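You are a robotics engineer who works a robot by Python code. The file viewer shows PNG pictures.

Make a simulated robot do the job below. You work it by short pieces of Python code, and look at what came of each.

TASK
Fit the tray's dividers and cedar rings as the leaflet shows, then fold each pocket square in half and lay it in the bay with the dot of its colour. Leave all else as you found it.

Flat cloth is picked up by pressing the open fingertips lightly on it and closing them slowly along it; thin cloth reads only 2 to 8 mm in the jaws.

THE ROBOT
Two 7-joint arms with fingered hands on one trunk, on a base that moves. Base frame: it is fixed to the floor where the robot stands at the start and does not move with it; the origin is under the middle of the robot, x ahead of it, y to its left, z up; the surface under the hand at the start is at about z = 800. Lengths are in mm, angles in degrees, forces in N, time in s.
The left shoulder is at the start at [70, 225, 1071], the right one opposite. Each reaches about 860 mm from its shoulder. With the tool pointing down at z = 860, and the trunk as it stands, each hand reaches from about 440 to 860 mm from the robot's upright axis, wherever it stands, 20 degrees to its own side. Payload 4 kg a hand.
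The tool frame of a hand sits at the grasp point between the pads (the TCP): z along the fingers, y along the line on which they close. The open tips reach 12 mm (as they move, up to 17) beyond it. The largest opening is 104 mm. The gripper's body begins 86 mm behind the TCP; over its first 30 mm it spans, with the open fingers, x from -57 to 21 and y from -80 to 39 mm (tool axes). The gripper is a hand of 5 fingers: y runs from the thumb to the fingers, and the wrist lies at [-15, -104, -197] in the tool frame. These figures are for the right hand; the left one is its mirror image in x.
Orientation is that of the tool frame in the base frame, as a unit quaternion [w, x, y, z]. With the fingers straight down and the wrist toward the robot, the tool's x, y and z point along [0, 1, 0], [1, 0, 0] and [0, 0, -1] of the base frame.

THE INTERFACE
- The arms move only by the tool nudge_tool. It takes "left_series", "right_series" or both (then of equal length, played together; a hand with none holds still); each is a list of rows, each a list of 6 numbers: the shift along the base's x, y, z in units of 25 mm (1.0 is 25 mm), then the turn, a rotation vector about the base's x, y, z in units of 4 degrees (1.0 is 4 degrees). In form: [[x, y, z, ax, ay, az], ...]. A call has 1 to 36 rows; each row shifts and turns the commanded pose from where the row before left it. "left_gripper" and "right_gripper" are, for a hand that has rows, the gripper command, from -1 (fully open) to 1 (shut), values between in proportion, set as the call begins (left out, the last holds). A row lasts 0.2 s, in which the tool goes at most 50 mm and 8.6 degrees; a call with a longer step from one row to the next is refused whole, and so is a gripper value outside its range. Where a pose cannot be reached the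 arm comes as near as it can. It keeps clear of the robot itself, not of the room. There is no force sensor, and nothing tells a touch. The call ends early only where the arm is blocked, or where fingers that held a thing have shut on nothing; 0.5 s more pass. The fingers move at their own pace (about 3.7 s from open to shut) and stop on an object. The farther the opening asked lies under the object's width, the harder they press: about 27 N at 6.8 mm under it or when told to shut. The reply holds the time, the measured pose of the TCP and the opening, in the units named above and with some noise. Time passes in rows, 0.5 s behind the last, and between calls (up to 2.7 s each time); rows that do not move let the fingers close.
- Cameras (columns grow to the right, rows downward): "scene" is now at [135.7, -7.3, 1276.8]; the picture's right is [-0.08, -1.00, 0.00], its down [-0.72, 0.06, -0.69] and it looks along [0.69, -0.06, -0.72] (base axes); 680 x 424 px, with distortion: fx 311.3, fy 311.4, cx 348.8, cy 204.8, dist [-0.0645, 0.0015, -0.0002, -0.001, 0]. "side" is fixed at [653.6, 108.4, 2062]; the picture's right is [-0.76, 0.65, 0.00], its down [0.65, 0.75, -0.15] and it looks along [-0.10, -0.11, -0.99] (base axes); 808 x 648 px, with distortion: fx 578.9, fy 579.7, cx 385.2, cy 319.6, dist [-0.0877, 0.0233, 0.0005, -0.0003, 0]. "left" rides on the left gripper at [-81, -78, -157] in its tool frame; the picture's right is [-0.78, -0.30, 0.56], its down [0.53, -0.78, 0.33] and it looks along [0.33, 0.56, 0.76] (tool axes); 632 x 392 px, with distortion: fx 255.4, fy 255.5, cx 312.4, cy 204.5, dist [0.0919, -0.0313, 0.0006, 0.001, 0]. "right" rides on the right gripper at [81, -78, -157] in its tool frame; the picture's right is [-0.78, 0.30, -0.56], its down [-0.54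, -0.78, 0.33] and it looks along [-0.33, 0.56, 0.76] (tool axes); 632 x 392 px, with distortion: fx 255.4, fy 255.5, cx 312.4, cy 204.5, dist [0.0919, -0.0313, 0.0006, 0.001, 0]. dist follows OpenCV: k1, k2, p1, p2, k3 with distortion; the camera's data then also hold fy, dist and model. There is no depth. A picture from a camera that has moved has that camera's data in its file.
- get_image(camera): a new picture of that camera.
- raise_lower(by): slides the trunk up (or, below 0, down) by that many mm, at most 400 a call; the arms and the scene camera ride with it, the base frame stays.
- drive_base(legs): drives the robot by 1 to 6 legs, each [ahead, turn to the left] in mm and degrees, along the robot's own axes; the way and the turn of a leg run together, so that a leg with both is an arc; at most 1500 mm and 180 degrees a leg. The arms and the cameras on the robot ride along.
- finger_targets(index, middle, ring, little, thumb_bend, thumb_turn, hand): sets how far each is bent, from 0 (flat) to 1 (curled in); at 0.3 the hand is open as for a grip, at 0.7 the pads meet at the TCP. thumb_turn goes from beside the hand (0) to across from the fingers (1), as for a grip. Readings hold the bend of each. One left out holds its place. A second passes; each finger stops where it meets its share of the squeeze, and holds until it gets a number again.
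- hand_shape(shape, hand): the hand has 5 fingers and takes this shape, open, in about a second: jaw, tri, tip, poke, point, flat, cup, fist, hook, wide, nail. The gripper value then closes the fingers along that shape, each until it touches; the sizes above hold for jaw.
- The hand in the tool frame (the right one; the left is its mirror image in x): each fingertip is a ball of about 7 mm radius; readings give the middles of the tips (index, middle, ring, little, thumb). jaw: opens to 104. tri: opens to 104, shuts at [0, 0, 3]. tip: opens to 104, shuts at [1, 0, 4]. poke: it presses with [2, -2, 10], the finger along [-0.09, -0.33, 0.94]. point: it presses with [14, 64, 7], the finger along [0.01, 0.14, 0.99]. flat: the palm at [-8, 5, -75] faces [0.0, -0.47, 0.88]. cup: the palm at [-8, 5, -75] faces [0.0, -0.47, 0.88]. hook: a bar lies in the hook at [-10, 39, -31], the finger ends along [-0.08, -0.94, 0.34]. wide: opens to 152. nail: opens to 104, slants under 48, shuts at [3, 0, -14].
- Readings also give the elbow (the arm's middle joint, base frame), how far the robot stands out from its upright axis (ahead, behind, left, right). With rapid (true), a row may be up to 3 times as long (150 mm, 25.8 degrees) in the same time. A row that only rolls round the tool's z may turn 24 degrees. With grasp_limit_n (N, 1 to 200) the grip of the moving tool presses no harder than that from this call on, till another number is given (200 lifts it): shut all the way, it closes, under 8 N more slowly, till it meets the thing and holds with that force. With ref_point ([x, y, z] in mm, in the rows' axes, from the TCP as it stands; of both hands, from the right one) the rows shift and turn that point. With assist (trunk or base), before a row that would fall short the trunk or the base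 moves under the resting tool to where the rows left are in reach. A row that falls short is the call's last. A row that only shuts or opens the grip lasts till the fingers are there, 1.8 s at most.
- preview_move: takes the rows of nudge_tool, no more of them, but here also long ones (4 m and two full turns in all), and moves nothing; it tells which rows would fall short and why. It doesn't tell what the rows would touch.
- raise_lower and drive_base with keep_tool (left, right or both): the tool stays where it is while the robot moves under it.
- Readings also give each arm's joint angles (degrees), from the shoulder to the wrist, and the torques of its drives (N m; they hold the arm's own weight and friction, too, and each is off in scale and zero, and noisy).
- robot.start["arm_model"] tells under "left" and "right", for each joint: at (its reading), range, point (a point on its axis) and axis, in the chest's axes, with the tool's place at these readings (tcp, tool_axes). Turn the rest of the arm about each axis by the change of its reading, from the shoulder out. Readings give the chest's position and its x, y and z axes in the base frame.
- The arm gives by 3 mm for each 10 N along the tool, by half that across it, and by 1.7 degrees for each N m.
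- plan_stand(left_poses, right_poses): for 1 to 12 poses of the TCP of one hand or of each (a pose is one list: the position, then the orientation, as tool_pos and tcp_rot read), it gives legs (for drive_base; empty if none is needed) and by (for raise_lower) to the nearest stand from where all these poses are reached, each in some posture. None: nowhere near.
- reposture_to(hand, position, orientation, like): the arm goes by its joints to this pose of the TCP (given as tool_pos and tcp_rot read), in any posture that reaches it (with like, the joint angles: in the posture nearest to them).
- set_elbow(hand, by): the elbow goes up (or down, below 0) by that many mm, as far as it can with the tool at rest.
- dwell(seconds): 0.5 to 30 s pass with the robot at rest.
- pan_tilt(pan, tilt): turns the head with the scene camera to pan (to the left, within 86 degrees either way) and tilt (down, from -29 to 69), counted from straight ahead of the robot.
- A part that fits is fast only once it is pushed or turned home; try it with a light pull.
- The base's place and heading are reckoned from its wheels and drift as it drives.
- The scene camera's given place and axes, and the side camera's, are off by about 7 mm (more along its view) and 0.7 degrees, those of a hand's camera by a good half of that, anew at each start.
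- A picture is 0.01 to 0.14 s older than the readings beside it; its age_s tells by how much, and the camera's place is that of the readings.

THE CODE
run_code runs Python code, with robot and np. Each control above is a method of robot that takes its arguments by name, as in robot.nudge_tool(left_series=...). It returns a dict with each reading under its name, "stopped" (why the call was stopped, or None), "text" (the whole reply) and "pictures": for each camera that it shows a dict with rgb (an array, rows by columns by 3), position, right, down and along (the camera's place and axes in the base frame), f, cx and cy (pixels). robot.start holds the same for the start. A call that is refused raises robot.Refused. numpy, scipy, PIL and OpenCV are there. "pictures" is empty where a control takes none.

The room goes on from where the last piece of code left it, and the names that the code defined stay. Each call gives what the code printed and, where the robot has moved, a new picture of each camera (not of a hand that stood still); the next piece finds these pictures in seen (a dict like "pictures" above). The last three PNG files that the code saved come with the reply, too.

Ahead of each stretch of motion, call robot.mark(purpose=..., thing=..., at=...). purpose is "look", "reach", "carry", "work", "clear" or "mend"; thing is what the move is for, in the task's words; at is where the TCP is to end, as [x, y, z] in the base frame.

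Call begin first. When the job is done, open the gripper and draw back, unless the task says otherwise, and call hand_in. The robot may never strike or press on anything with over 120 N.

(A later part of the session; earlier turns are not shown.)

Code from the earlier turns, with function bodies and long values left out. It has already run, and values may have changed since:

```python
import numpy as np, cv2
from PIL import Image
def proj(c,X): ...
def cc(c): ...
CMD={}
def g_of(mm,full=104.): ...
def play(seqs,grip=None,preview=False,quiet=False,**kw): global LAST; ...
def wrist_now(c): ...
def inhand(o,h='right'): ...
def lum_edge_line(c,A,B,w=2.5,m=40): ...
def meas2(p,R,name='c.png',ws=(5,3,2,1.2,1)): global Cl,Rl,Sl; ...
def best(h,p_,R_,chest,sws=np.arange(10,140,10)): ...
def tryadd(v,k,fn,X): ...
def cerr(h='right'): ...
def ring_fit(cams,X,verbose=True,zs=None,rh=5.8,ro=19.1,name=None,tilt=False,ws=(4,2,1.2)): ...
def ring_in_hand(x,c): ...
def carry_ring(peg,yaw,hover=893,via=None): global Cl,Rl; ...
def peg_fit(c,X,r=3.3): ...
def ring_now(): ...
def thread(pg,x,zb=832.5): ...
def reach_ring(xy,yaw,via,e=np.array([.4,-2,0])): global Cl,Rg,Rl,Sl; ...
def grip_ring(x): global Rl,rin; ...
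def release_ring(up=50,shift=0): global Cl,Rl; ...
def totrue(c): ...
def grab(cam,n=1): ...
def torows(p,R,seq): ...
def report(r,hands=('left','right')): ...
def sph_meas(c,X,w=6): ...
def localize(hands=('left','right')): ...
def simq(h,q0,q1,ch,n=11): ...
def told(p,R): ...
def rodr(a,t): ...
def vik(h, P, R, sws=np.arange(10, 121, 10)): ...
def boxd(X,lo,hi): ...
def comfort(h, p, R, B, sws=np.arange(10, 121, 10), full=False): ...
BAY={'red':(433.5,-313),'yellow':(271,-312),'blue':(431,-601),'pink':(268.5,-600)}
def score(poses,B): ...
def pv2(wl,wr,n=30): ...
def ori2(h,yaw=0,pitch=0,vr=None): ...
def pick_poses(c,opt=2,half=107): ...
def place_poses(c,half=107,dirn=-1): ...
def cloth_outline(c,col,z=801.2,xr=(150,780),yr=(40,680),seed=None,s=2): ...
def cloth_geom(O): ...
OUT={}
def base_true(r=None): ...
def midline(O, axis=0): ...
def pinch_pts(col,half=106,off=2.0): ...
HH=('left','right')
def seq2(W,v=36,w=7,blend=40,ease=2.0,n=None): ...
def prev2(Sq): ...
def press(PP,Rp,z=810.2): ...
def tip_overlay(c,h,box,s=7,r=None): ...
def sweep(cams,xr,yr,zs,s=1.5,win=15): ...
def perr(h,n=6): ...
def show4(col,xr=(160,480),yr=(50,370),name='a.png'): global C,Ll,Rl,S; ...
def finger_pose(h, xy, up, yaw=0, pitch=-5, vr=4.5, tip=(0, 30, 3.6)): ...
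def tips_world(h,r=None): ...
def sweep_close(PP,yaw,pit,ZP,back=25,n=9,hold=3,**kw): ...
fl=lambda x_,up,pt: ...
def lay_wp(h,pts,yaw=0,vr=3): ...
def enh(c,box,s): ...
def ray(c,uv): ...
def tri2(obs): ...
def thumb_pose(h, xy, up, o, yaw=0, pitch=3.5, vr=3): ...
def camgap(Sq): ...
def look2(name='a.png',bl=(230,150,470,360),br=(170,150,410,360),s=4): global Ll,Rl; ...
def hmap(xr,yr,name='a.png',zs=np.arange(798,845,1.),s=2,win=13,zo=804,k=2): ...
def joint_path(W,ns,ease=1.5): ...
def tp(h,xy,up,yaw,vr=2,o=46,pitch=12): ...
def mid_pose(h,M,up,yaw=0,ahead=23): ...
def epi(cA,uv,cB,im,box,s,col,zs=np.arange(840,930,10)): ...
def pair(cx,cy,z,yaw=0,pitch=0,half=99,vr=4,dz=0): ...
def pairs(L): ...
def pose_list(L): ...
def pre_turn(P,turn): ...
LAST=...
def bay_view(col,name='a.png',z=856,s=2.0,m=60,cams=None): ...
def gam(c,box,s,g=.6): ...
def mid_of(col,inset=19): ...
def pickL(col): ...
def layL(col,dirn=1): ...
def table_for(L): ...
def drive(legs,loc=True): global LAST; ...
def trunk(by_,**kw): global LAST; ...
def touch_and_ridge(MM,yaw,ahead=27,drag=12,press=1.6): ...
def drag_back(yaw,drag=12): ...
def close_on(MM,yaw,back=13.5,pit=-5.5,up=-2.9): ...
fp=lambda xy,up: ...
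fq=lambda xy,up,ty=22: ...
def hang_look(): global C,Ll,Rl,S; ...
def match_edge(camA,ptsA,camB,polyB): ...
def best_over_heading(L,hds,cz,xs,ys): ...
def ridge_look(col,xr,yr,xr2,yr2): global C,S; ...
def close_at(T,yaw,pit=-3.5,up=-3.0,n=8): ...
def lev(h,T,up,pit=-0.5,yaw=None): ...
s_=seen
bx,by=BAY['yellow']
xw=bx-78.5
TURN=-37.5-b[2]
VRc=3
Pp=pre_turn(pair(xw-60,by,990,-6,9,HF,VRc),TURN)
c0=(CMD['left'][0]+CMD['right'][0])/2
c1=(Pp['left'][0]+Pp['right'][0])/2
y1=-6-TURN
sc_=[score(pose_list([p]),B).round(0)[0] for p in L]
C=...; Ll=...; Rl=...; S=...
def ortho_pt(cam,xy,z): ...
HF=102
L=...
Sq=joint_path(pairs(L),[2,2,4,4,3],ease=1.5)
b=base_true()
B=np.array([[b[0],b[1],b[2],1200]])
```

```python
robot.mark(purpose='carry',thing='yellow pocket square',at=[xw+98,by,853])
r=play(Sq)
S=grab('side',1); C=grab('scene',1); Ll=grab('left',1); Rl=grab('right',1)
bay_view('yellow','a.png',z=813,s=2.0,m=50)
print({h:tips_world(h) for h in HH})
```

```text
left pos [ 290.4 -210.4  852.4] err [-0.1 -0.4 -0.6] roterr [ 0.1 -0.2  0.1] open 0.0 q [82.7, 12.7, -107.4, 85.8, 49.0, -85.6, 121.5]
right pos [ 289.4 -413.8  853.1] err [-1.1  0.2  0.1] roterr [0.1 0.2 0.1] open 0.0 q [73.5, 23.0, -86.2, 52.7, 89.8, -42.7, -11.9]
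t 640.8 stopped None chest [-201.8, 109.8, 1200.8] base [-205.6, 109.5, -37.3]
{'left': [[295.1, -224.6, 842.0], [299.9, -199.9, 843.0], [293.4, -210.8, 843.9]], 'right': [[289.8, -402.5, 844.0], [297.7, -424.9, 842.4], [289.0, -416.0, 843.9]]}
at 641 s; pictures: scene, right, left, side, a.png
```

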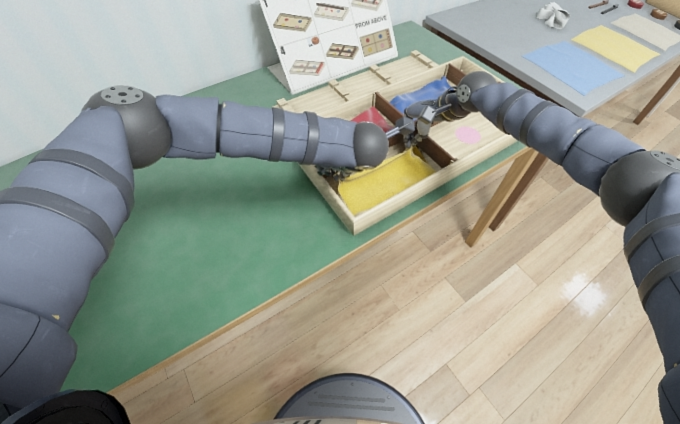

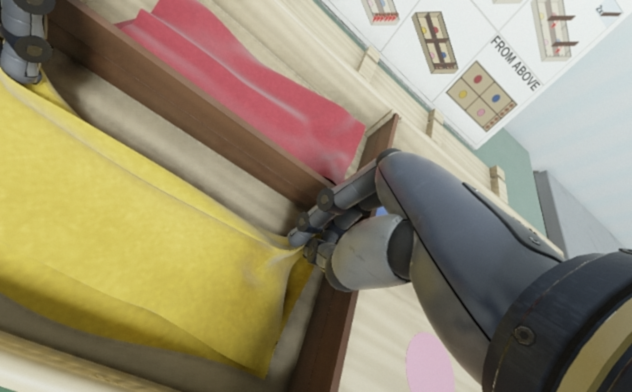

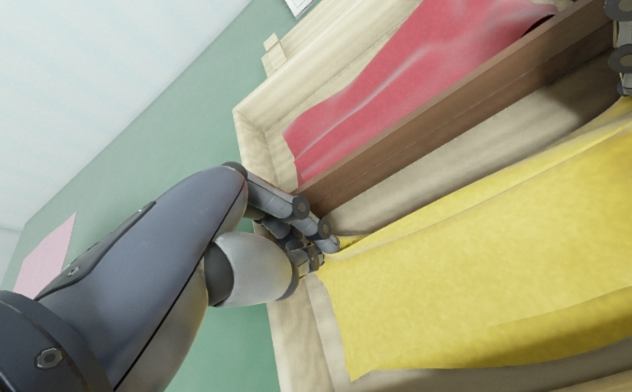

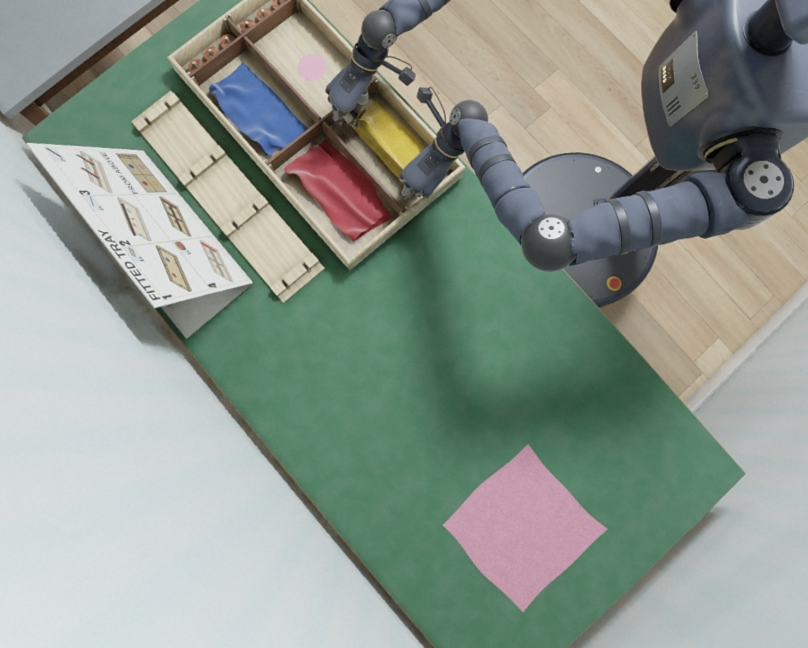

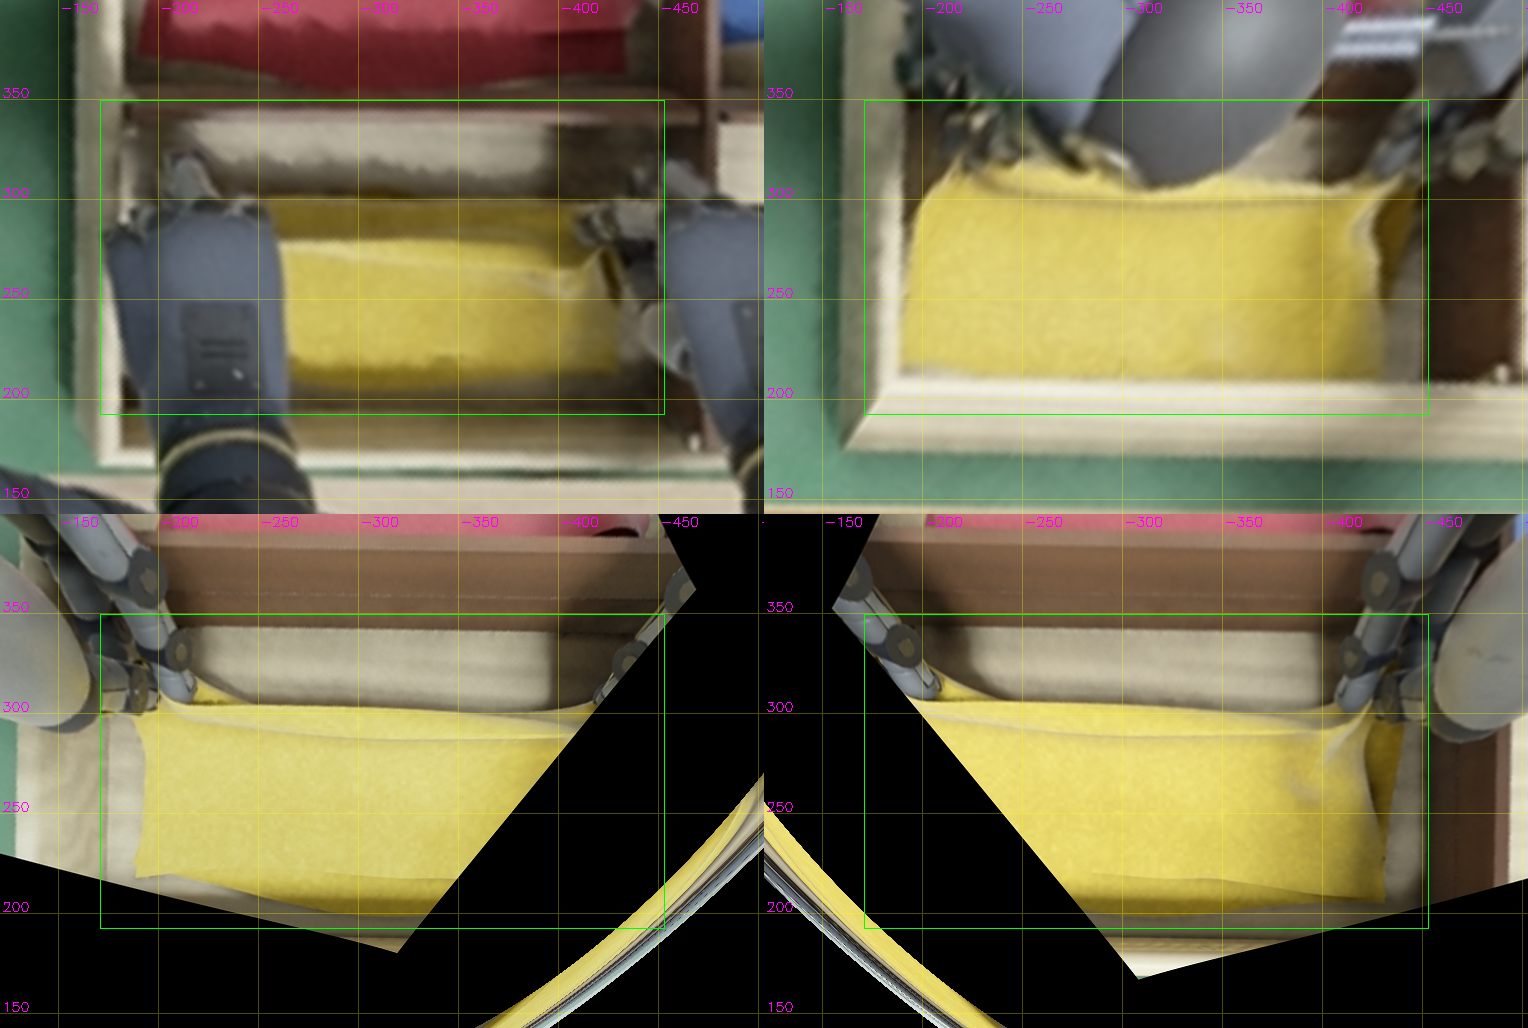

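```python
robot.mark(purpose='carry',thing='yellow pocket square',at=[xw+107,by,848])
Sq=joint_path(pairs([pair(xw+107,by,848,0,0,HF,VRc)]),[2],ease=1); r=play(Sq,quiet=True)
robot.mark(purpose='clear',thing='yellow pocket square',at=[xw+100,by,915])
Sq=joint_path(pairs([pair(xw+109,by,849,0,0,HF,VRc),pair(xw+110,by,868,0,0,HF,VRc),pair(xw+100,by,915,0,3,HF+2,VRc)]),[4,3,3],ease=1.5)
r=play(Sq,{h:g_of(30) for h in HH})
S=grab('side',2); C=grab('scene',2); Ll=grab('left',2); Rl=grab('right',2)
bay_view('yellow','a.png',z=813,s=2.0,m=50)
```

```text
left pos [ 292.2 -207.9  914.7] err [-0.3  0.1 -0.3] roterr [0.2 0.2 0. ] open 32.0 q [88.7, 14.0, -105.0, 91.2, 51.8, -91.6, 120.6]
right pos [ 291.7 -415.8  915. ] err [-0.8  0.2  0. ] roterr [-0.1  0.1  0.1] open 31.3 q [78.6, 27.2, -86.1, 60.4, 89.2, -44.3, -7.0]
t 645.5 stopped None chest [-201.4, 109.9, 1200.5] base [-205.6, 109.5, -37.3]
at 646 s; pictures: scene, right, left, side, a.png
```

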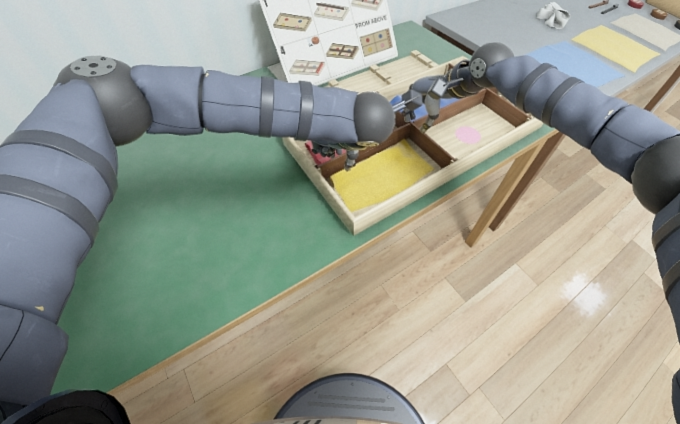

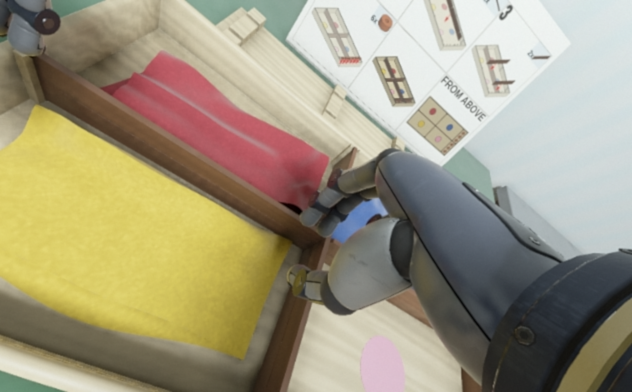

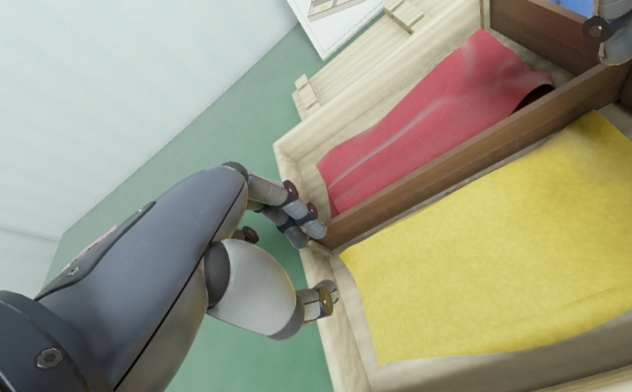

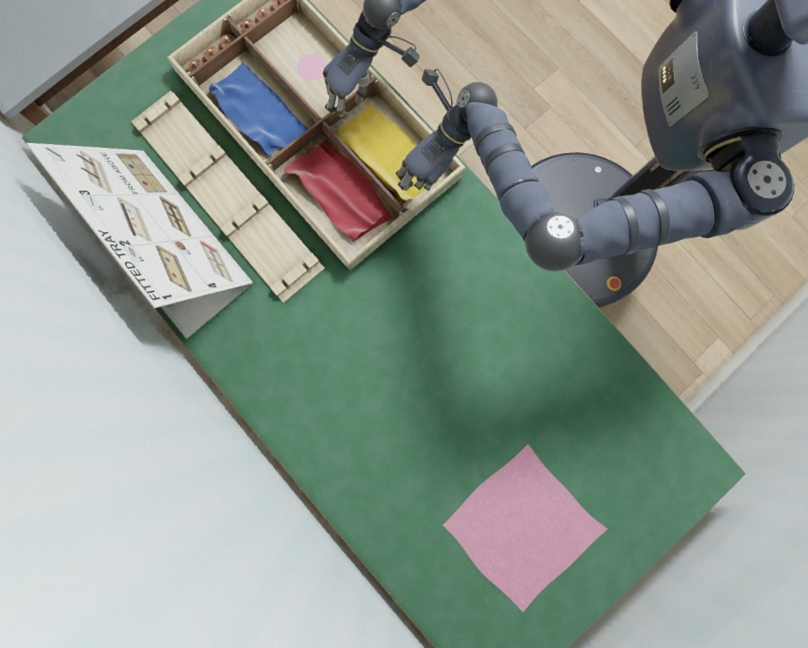

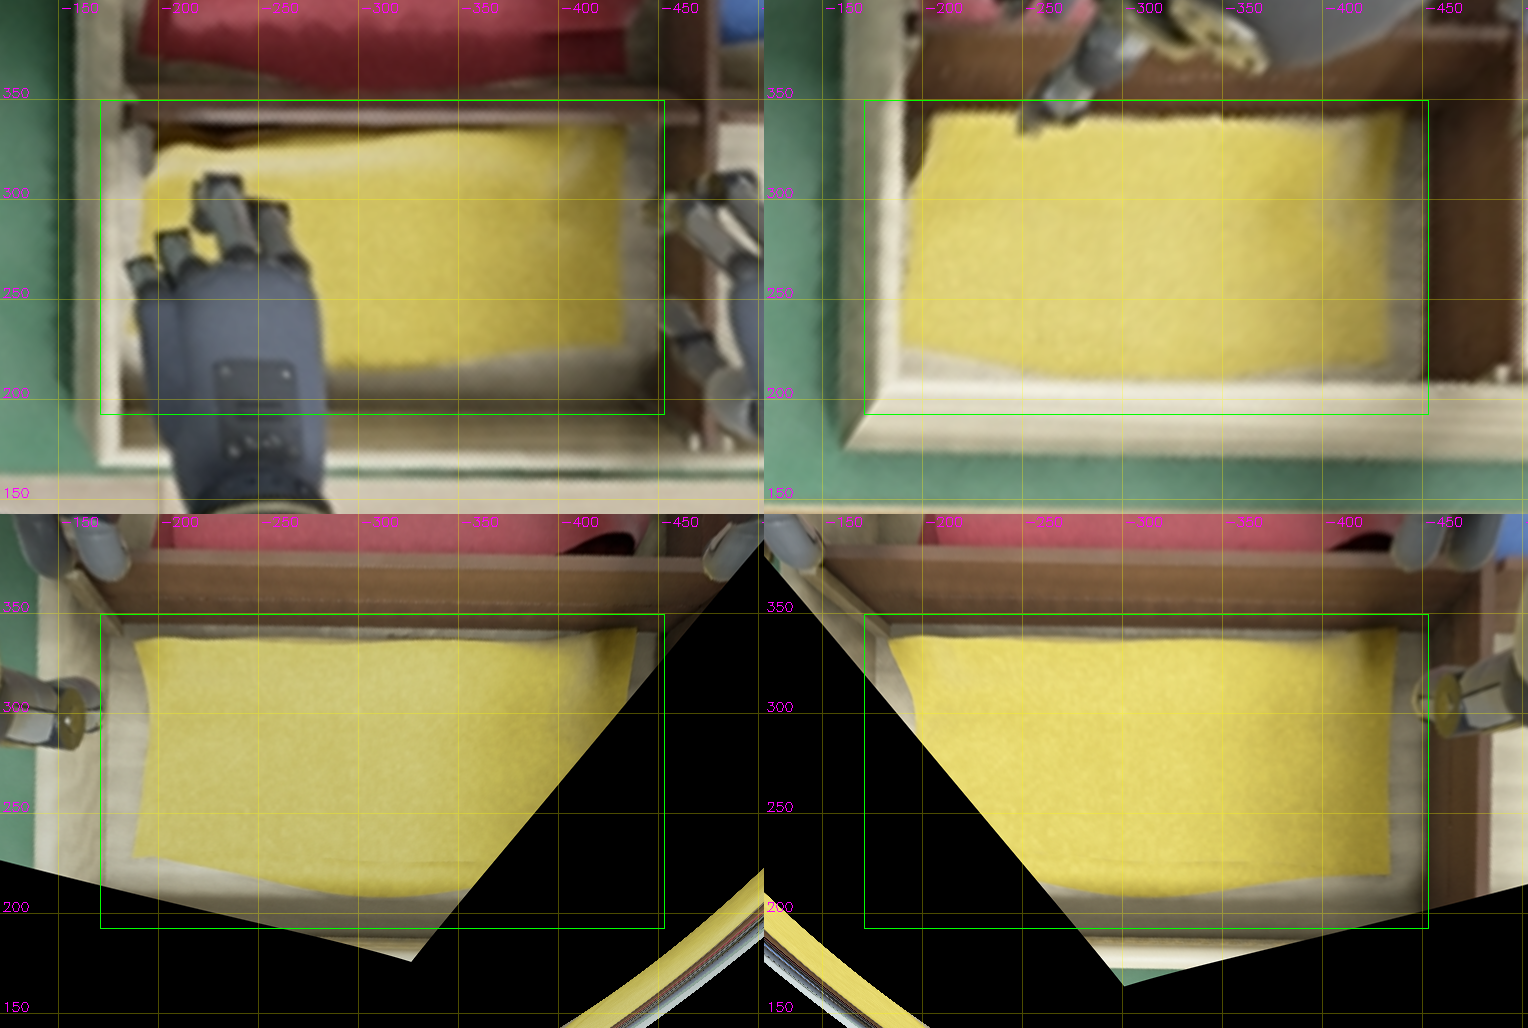

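```python
xs=np.arange(-125,1,25.); ys=np.arange(150,376,25.)
def pickL2(col):
    c,yw,hf=mid_of(col); return [pair(c[0],c[1],812,yw,0,hf,.8),pair(c[0]-5,c[1],900,yw,3,hf,3),pair(c[0]-20,c[1]-20,990,yw,8,hf,3)]
for cz in (1200,1150):
    sp,hp=best_over_heading(pickL2('pink'),np.arange(0,36,5.),cz,xs,ys)
    print(cz,ys); print(np.c_[xs,sp].round(0)); print(np.c_[xs,hp].round(0))
bxp,byp=BAY['pink']; xwp=bxp-78.5
Lp=[pair(xwp-73,byp,965,-1,8,102,3),pair(xwp-68,byp,937,0,6,102,3),pair(xwp-2,byp,915,0,3,102,3),pair(xwp+55,byp,864,0,0,102,3),pair(xwp+110,byp,849,0,0,102,3)]
xs2=np.arange(-250,-99,25.); ys2=np.arange(-200,-99,25.)
sa,ha=best_over_heading(Lp,np.arange(-60,-19,2.5),1200,xs2,ys2); print(ys2); print(np.c_[xs2,sa].round(0)); print(np.c_[xs2,ha])
```

```text
1200 [150. 175. 200. 225. 250. 275. 300. 325. 350. 375.]
[[-125.  -49.  -37.  -30.  -23.  -11.    2.   11.   14.   16.   26.]
 [-100.  -31.  -15.   -7.    0.    9.   20.   25.   30.   35.   39.]
 [ -75.  -13.    3.   16.   23.   28.   33.   38.   39.   38.   42.]
 [ -50.    4.   14.   20.   27.   33.   38.   40.   41.   42.   44.]
 [ -25.   20.   26.   31.   36.   35.   37.   37.   38.   41.   39.]
 [   0.   27.   35.   35.   36.   35.   36.   35.   37.   37.   35.]]
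[[-125.   15.   15.   15.   15.   10.   10.   10.   10.   10.    5.]
 [-100.   15.   15.   15.   15.   10.   10.   10.   10.   10.   10.]
 [ -75.   15.   15.   15.   15.   15.   15.   15.   15.   10.   10.]
 [ -50.   15.   15.   15.   20.   20.   20.   15.   15.   15.   10.]
 [ -25.   20.   20.   20.   20.   20.   15.   15.   10.   10.    5.]
 [   0.   25.   25.   25.   20.   20.   15.   10.   10.   10.    5.]]
1150 [150. 175. 200. 225. 250. 275. 300. 325. 350. 375.]
[[-125.  -37.  -25.  -17.  -10.    2.   15.   24.   28.   30.   31.]
 [-100.  -18.   -4.    6.   13.   19.   25.   29.   33.   37.   42.]
 [ -75.   -7.   13.   20.   25.   30.   35.   40.   42.   40.   44.]
 [ -50.   15.   25.   31.   36.   37.   37.   38.   39.   41.   42.]
 [ -25.   23.   28.   36.   37.   37.   38.   37.   38.   38.   40.]
 [   0.   32.   33.   34.   35.   36.   38.   38.   38.   36.   34.]]
[[-125.   15.   15.   15.   15.   10.   10.   10.   10.   10.   10.]
 [-100.   15.   15.   15.   15.   15.   15.   15.   10.   10.   10.]
 [ -75.   20.   15.   15.   15.   15.   15.   15.   15.   15.   10.]
 [ -50.   20.   20.   20.   20.   20.   15.   15.   15.   10.   10.]
 [ -25.   20.   25.   25.   20.   20.   15.   15.   10.   10.    5.]
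 [   0.   25.   25.   20.   20.   20.   15.   15.   10.   10.    5.]]
[-200. -175. -150. -125. -100.]
[[-250.   19.   15.   11.    7.   -3.]
 [-225.   18.   16.   14.    9.    4.]
 [-200.   16.   17.   13.   10.    5.]
 [-175.   15.   15.   15.   10.    6.]
 [-150.   11.   13.   14.   10.    7.]
 [-125.    9.   10.   11.   11.    7.]
 [-100.    6.    7.    9.   10.    8.]]
[[-250.   -35.   -32.5  -30.   -27.5  -25. ]
 [-225.   -37.5  -37.5  -35.   -32.5  -30. ]
 [-200.   -40.   -42.5  -40.   -37.5  -35. ]
 [-175.   -40.   -42.5  -45.   -42.5  -37.5]
 [-150.   -42.5  -45.   -47.5  -45.   -42.5]
 [-125.   -42.5  -45.   -50.   -50.   -47.5]
 [-100.   -45.   -47.5  -50.   -52.5  -52.5]]
at 646 s; pictures: none, as the robot has not moved
```

```python
b=base_true(); tgt=np.array([-20,192.]); dv=tgt-b[:2]; chord=np.degrees(np.arctan2(dv[1],dv[0])); hend=20.5; h0=2*chord-hend
legs=[[0,h0-b[2]],[np.linalg.norm(dv),hend-h0]]; print(legs)
robot.mark(purpose='reach',thing='pink pocket square',at=[605,508,915])
r=drive(legs,loc=False)
S=grab('side',8)
for h in HH:
    w_=wrist_now(grab(h,1)); m,n=sph_meas(cc(S),w_); print(h,(m-w_).round(1),n)
```

```text
[[0, 65.26044799321349], [201.61909501535197, -7.149022976040776]]
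stopped None [-18.5, 197.9, 21.7]
[ -16.5  197.1   21.4 1200.5] {'left': array([512.1, 452.2, 913.8]), 'right': array([690.2, 344.9, 913.9])}
left [-0.7 -0.8  0. ] 29
right [-1.1  0.1  0. ] 29
at 650 s; pictures: scene, right, left, side
```

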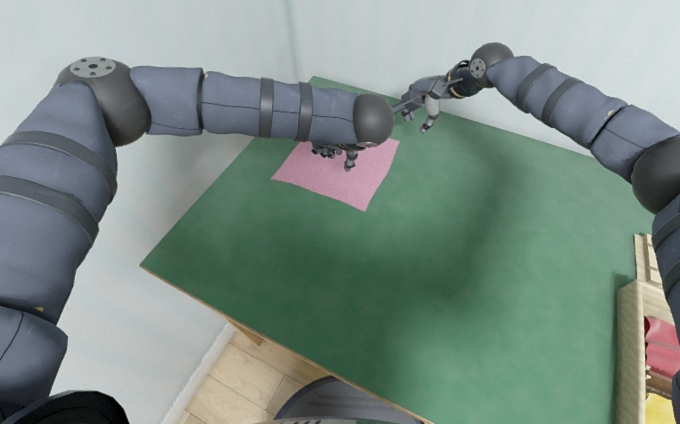

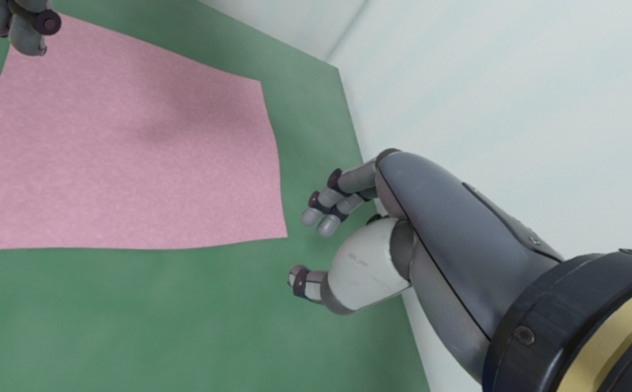

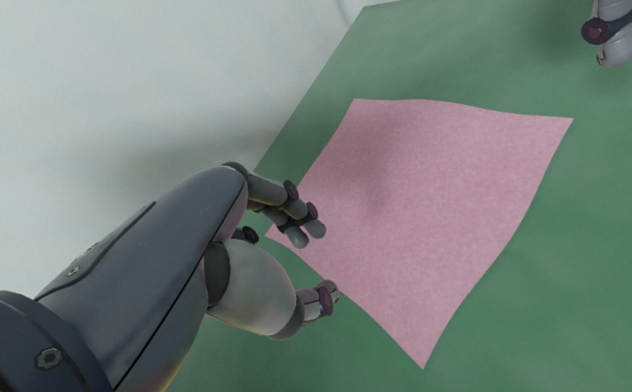

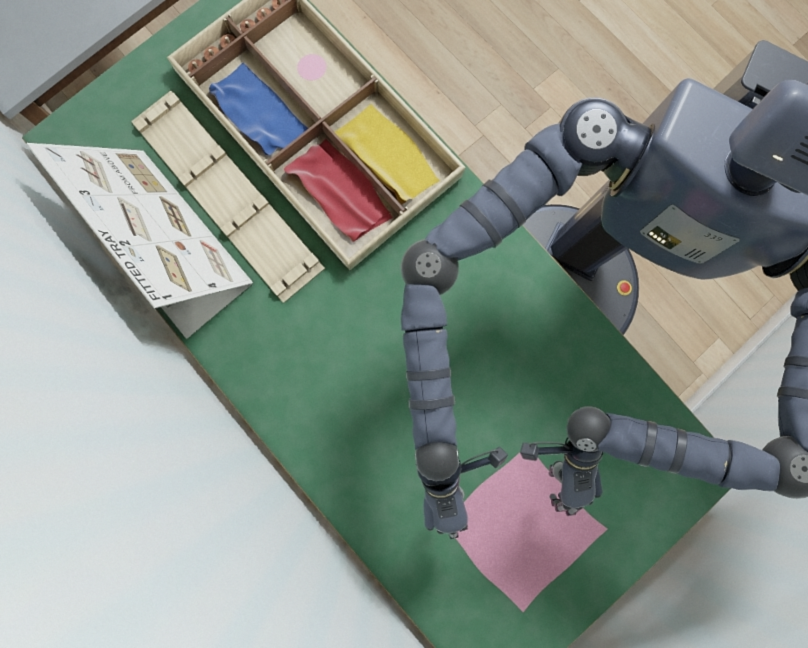

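```python
localize(); print(base_true().round(1),{h:CMD[h][0].round(1) for h in HH},LAST['left_elbow'])
show4('pink',xr=(445,775),yr=(345,675))
O=OUT['pink']; m=np.abs(O[:,0]-605)<40
for x_ in (570,585,605,625,640):
    mm=np.abs(O[:,0]-x_)<2; print(x_,O[mm&(O[:,1]<500),1].mean().round(1),O[mm&(O[:,1]>500),1].mean().round(1))
for y_ in (400,450,508,560,615):
    mm=np.abs(O[:,1]-y_)<2; print(y_,O[mm&(O[:,0]<600),0].mean().round(1),O[mm&(O[:,0]>600),0].mean().round(1))
```

```text
left wrist off by [-0.7 -0.8  0. ] inliers 29
right wrist off by [-1.1  0.1  0. ] inliers 27
correction [-0.36 -1.41  0.11]
[ -17.2  195.7   21.5 1200.5] {'left': array([510.9, 451.8, 913.8]), 'right': array([689.2, 344.8, 913.9])} [244.0, 607.0, 1187.0]
570 379.3 631.5
585 378.0 631.9
605 376.6 631.3
625 376.5 630.0
640 377.1 629.5
400 484.0 734.2
450 487.3 734.5
508 484.5 739.1
560 485.0 734.1
615 477.9 729.1
at 650 s; pictures: a.png
```

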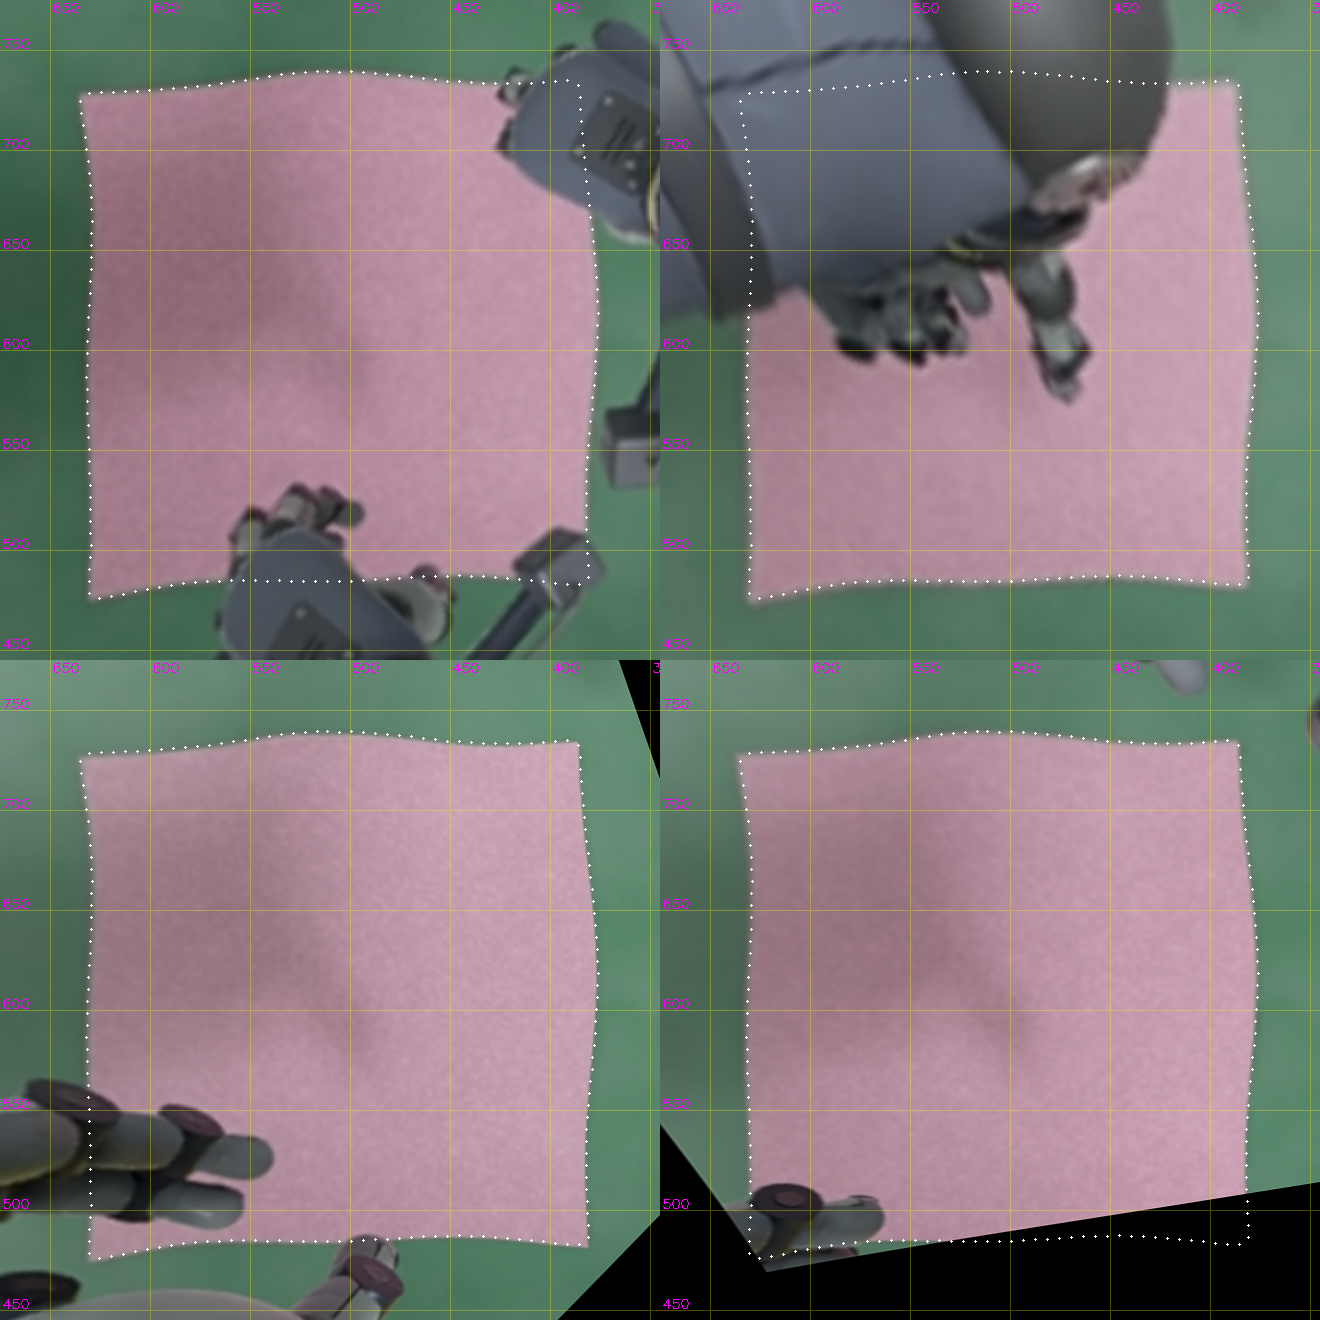

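```python
VRR=0.8; YW=1.5
MM={'right':np.array([609.5,398.5]),'left':np.array([604.0,610.0])}
cN=(CMD['left'][0]+CMD['right'][0])/2; dN=CMD['left'][0]-CMD['right'][0]; yN=np.degrees(np.arctan2(-dN[0],dN[1])); hN=np.linalg.norm(dN)/2
hov={h:lev(h,MM[h],20,0.3) for h in HH}; cH=(hov['left'][0]+hov['right'][0])/2; hfH=np.linalg.norm(hov['left'][0]-hov['right'][0])/2; print(cN,yN,hN,cH,hfH)
L=[pair(*(cN+(cH-cN)*t)[:2],cN[2]+(cH[2]+12-cN[2])*t**2,yN+(YW-yN)*t,3-2.7*t,hN+(hfH-hN)*t,3+(VRR-3)*t) for t in (.2,.4,.6,.8,1)]
W=pairs(L)
for h in HH: W[h]+= [lev(h,MM[h],4,0.3),lev(h,MM[h],-2.0,0.3)]
Sq=joint_path(W,[1.8,1.8,1.8,1.8,2.1,3,2],ease=2); pv=prev2(Sq); print(camgap(Sq),pv)
if 'every row' in pv[1] and min(camgap(Sq))>12:
    robot.mark(purpose='reach',thing='pink pocket square',at=[607,504,810])
    r=play(Sq,{h:g_of(56) for h in HH})
    look2(bl=(200,120,500,380),br=(130,120,430,380),s=3); print(LAST['left_elbow'])
```

```text
[600.02541816 398.2863954  913.88010044] 59.03373658254474 103.95488419795026 [606.7290216  504.24945066 831.81628542] 105.84342055381265
[26, 25, 25, 24, 23, 22, 21, 20, 20, 19, 19, 19, 19, 19, 19, 19, 19] (17, 'every row is in reach')
left pos [603.  610.  812.4] err [-1.  -0.   2.3] roterr [ 0.1 -0.1  0.1] open 56.6 q [77.0, 22.4, -104.4, 49.7, 84.3, -30.6, 14.9]
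right pos [607.9 398.3 811.5] err [-1.6 -0.1  2. ] roterr [ 0.2 -0.1  0.2] open 55.0 q [72.3, 10.0, -97.5, 66.3, 38.5, -69.6, 92.1]
t 654.8 stopped None chest [-18.1, 195.1, 1201.0] base [-18.5, 197.9, 21.7]
left [[638.3, 602.2, 802.4], [637.7, 620.4, 801.9], [567.4, 609.5, 801.6]] (array([-0.99, -0.1 ,  2.64]), array([ 0.08, -0.2 ,  0.15])) [0.49, 0.48, 0.95, 0.96, 0.47, 1.0] [-8.7, 35.0, 3.7] [9.5, 34.9, 3.9] [0.5, -35.6, 2.5] [17.56, -1.54, 4.17, -0.28, -0.23, 0.43, -0.06]
right [[642.1, 408.6, 801.3], [643.5, 390.3, 801.1], [572.4, 397.7, 800.4]] (array([-1.36, -0.17,  1.67]), array([ 0.18, -0.16,  0.19])) [0.49, 0.48, 0.95, 0.96, 0.5, 1.0] [9.2, 34.5, 3.9] [-9.1, 35.3, 3.8] [0.4, -35.5, 2.8] [14.3, -1.16, 7.27, 1.28, -0.53, -0.29, -0.04]
[207.0, 642.0, 1126.0]
at 655 s; pictures: scene, right, left, side, a.png
```

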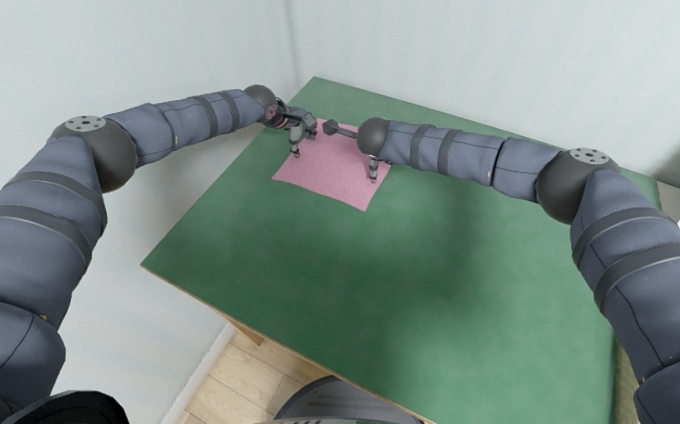

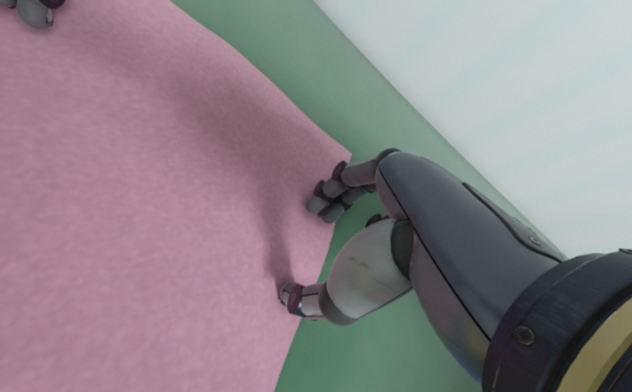

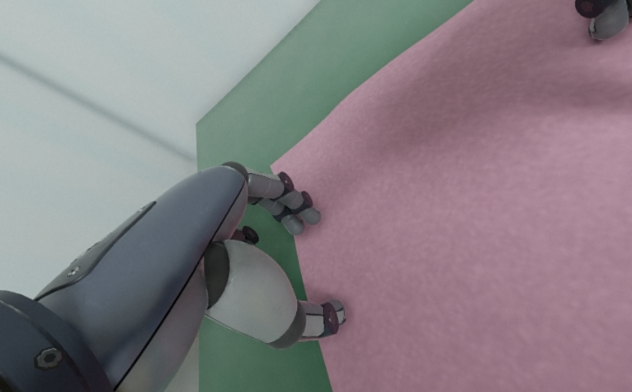

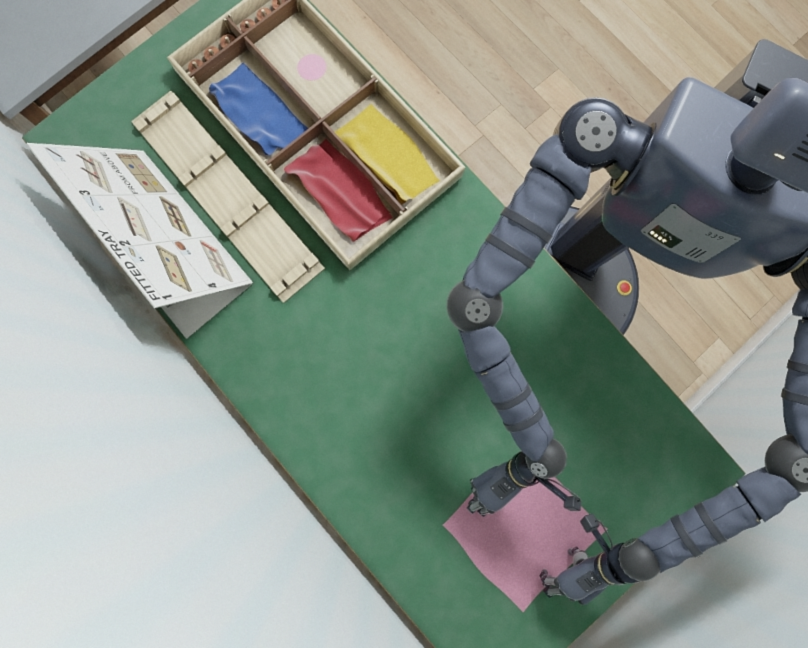

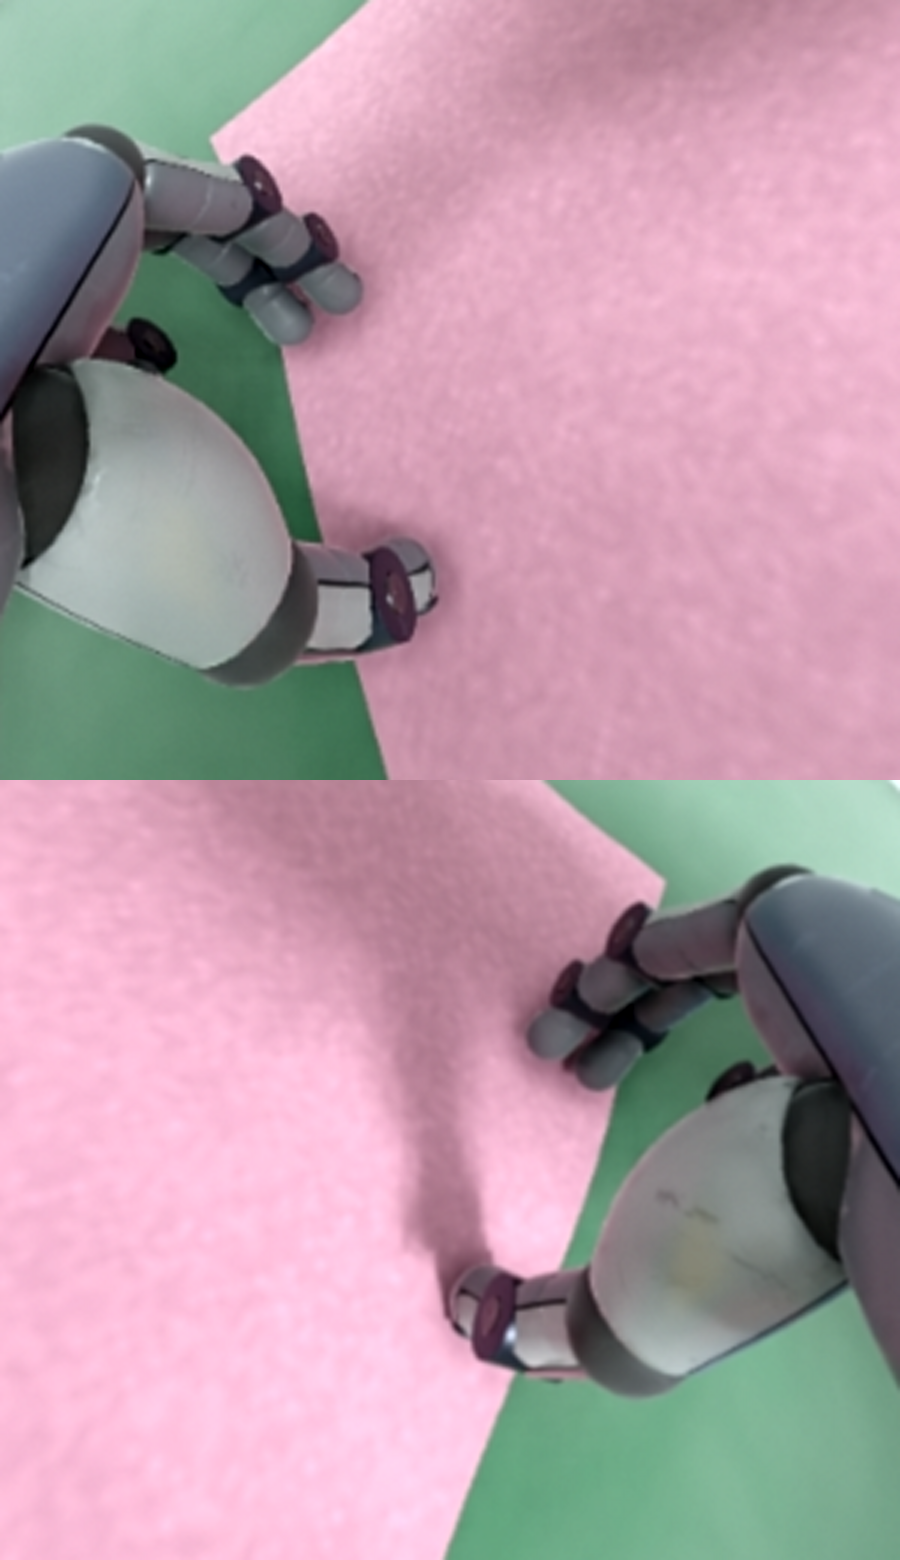

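```python
robot.mark(purpose='work',thing='pink pocket square',at=[607,504,809])
pe={'left':lev('left',MM['left']+[1,0],-2.1,pit=0.1),'right':lev('right',MM['right']+[1,0],-2.6,pit=0.1)}
r=play({h:[pe[h]]*7 for h in HH},{h:g_of(23) for h in HH})
Z,Q=ridge_look('pink',(445,775),(345,675),(545,665),(370,640))
```

```text
left pos [603.8 610.  811.4] err [-1.2 -0.   1.3] roterr [-0.1  0.   0.1] open 13.3 q [76.8, 22.0, -103.9, 48.8, 85.3, -31.2, 13.5]
right pos [609.9 398.  810.9] err [-0.6 -0.4  1.9] roterr [0.  0.1 0.1] open 10.6 q [72.3, 9.8, -97.3, 65.5, 39.1, -69.4, 91.4]
t 656.6 stopped None chest [-17.6, 195.0, 1200.9] base [-18.5, 197.9, 21.7]
left [[613.2, 601.9, 802.7], [613.5, 618.6, 802.5], [598.0, 609.1, 802.7]] (array([-1.42,  0.34,  1.15]), array([-0.12,  0.04,  0.15])) [0.7, 0.7, 1.0, 1.0, 0.66, 1.0] [-8.3, 9.2, 2.1] [8.3, 9.9, 2.1] [-0.7, -5.8, 0.7] [18.56, -0.68, 4.64, -0.35, -0.23, 0.55, -0.12]
right [[616.5, 407.3, 801.1], [618.5, 389.2, 801.9], [600.6, 397.6, 802.1]] (array([-0.44, -0.36,  1.78]), array([ 0.02, -0.02,  0.1 ])) [0.7, 0.7, 1.0, 1.0, 0.65, 1.0] [9.1, 6.9, 3.2] [-9.1, 8.4, 2.2] [-0.1, -9.3, 0.8] [13.7, -2.17, 6.57, 1.83, -0.25, 0.05, 0.04]
at 657 s; pictures: scene, right, left, side, b.png, c.png, a.png
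```

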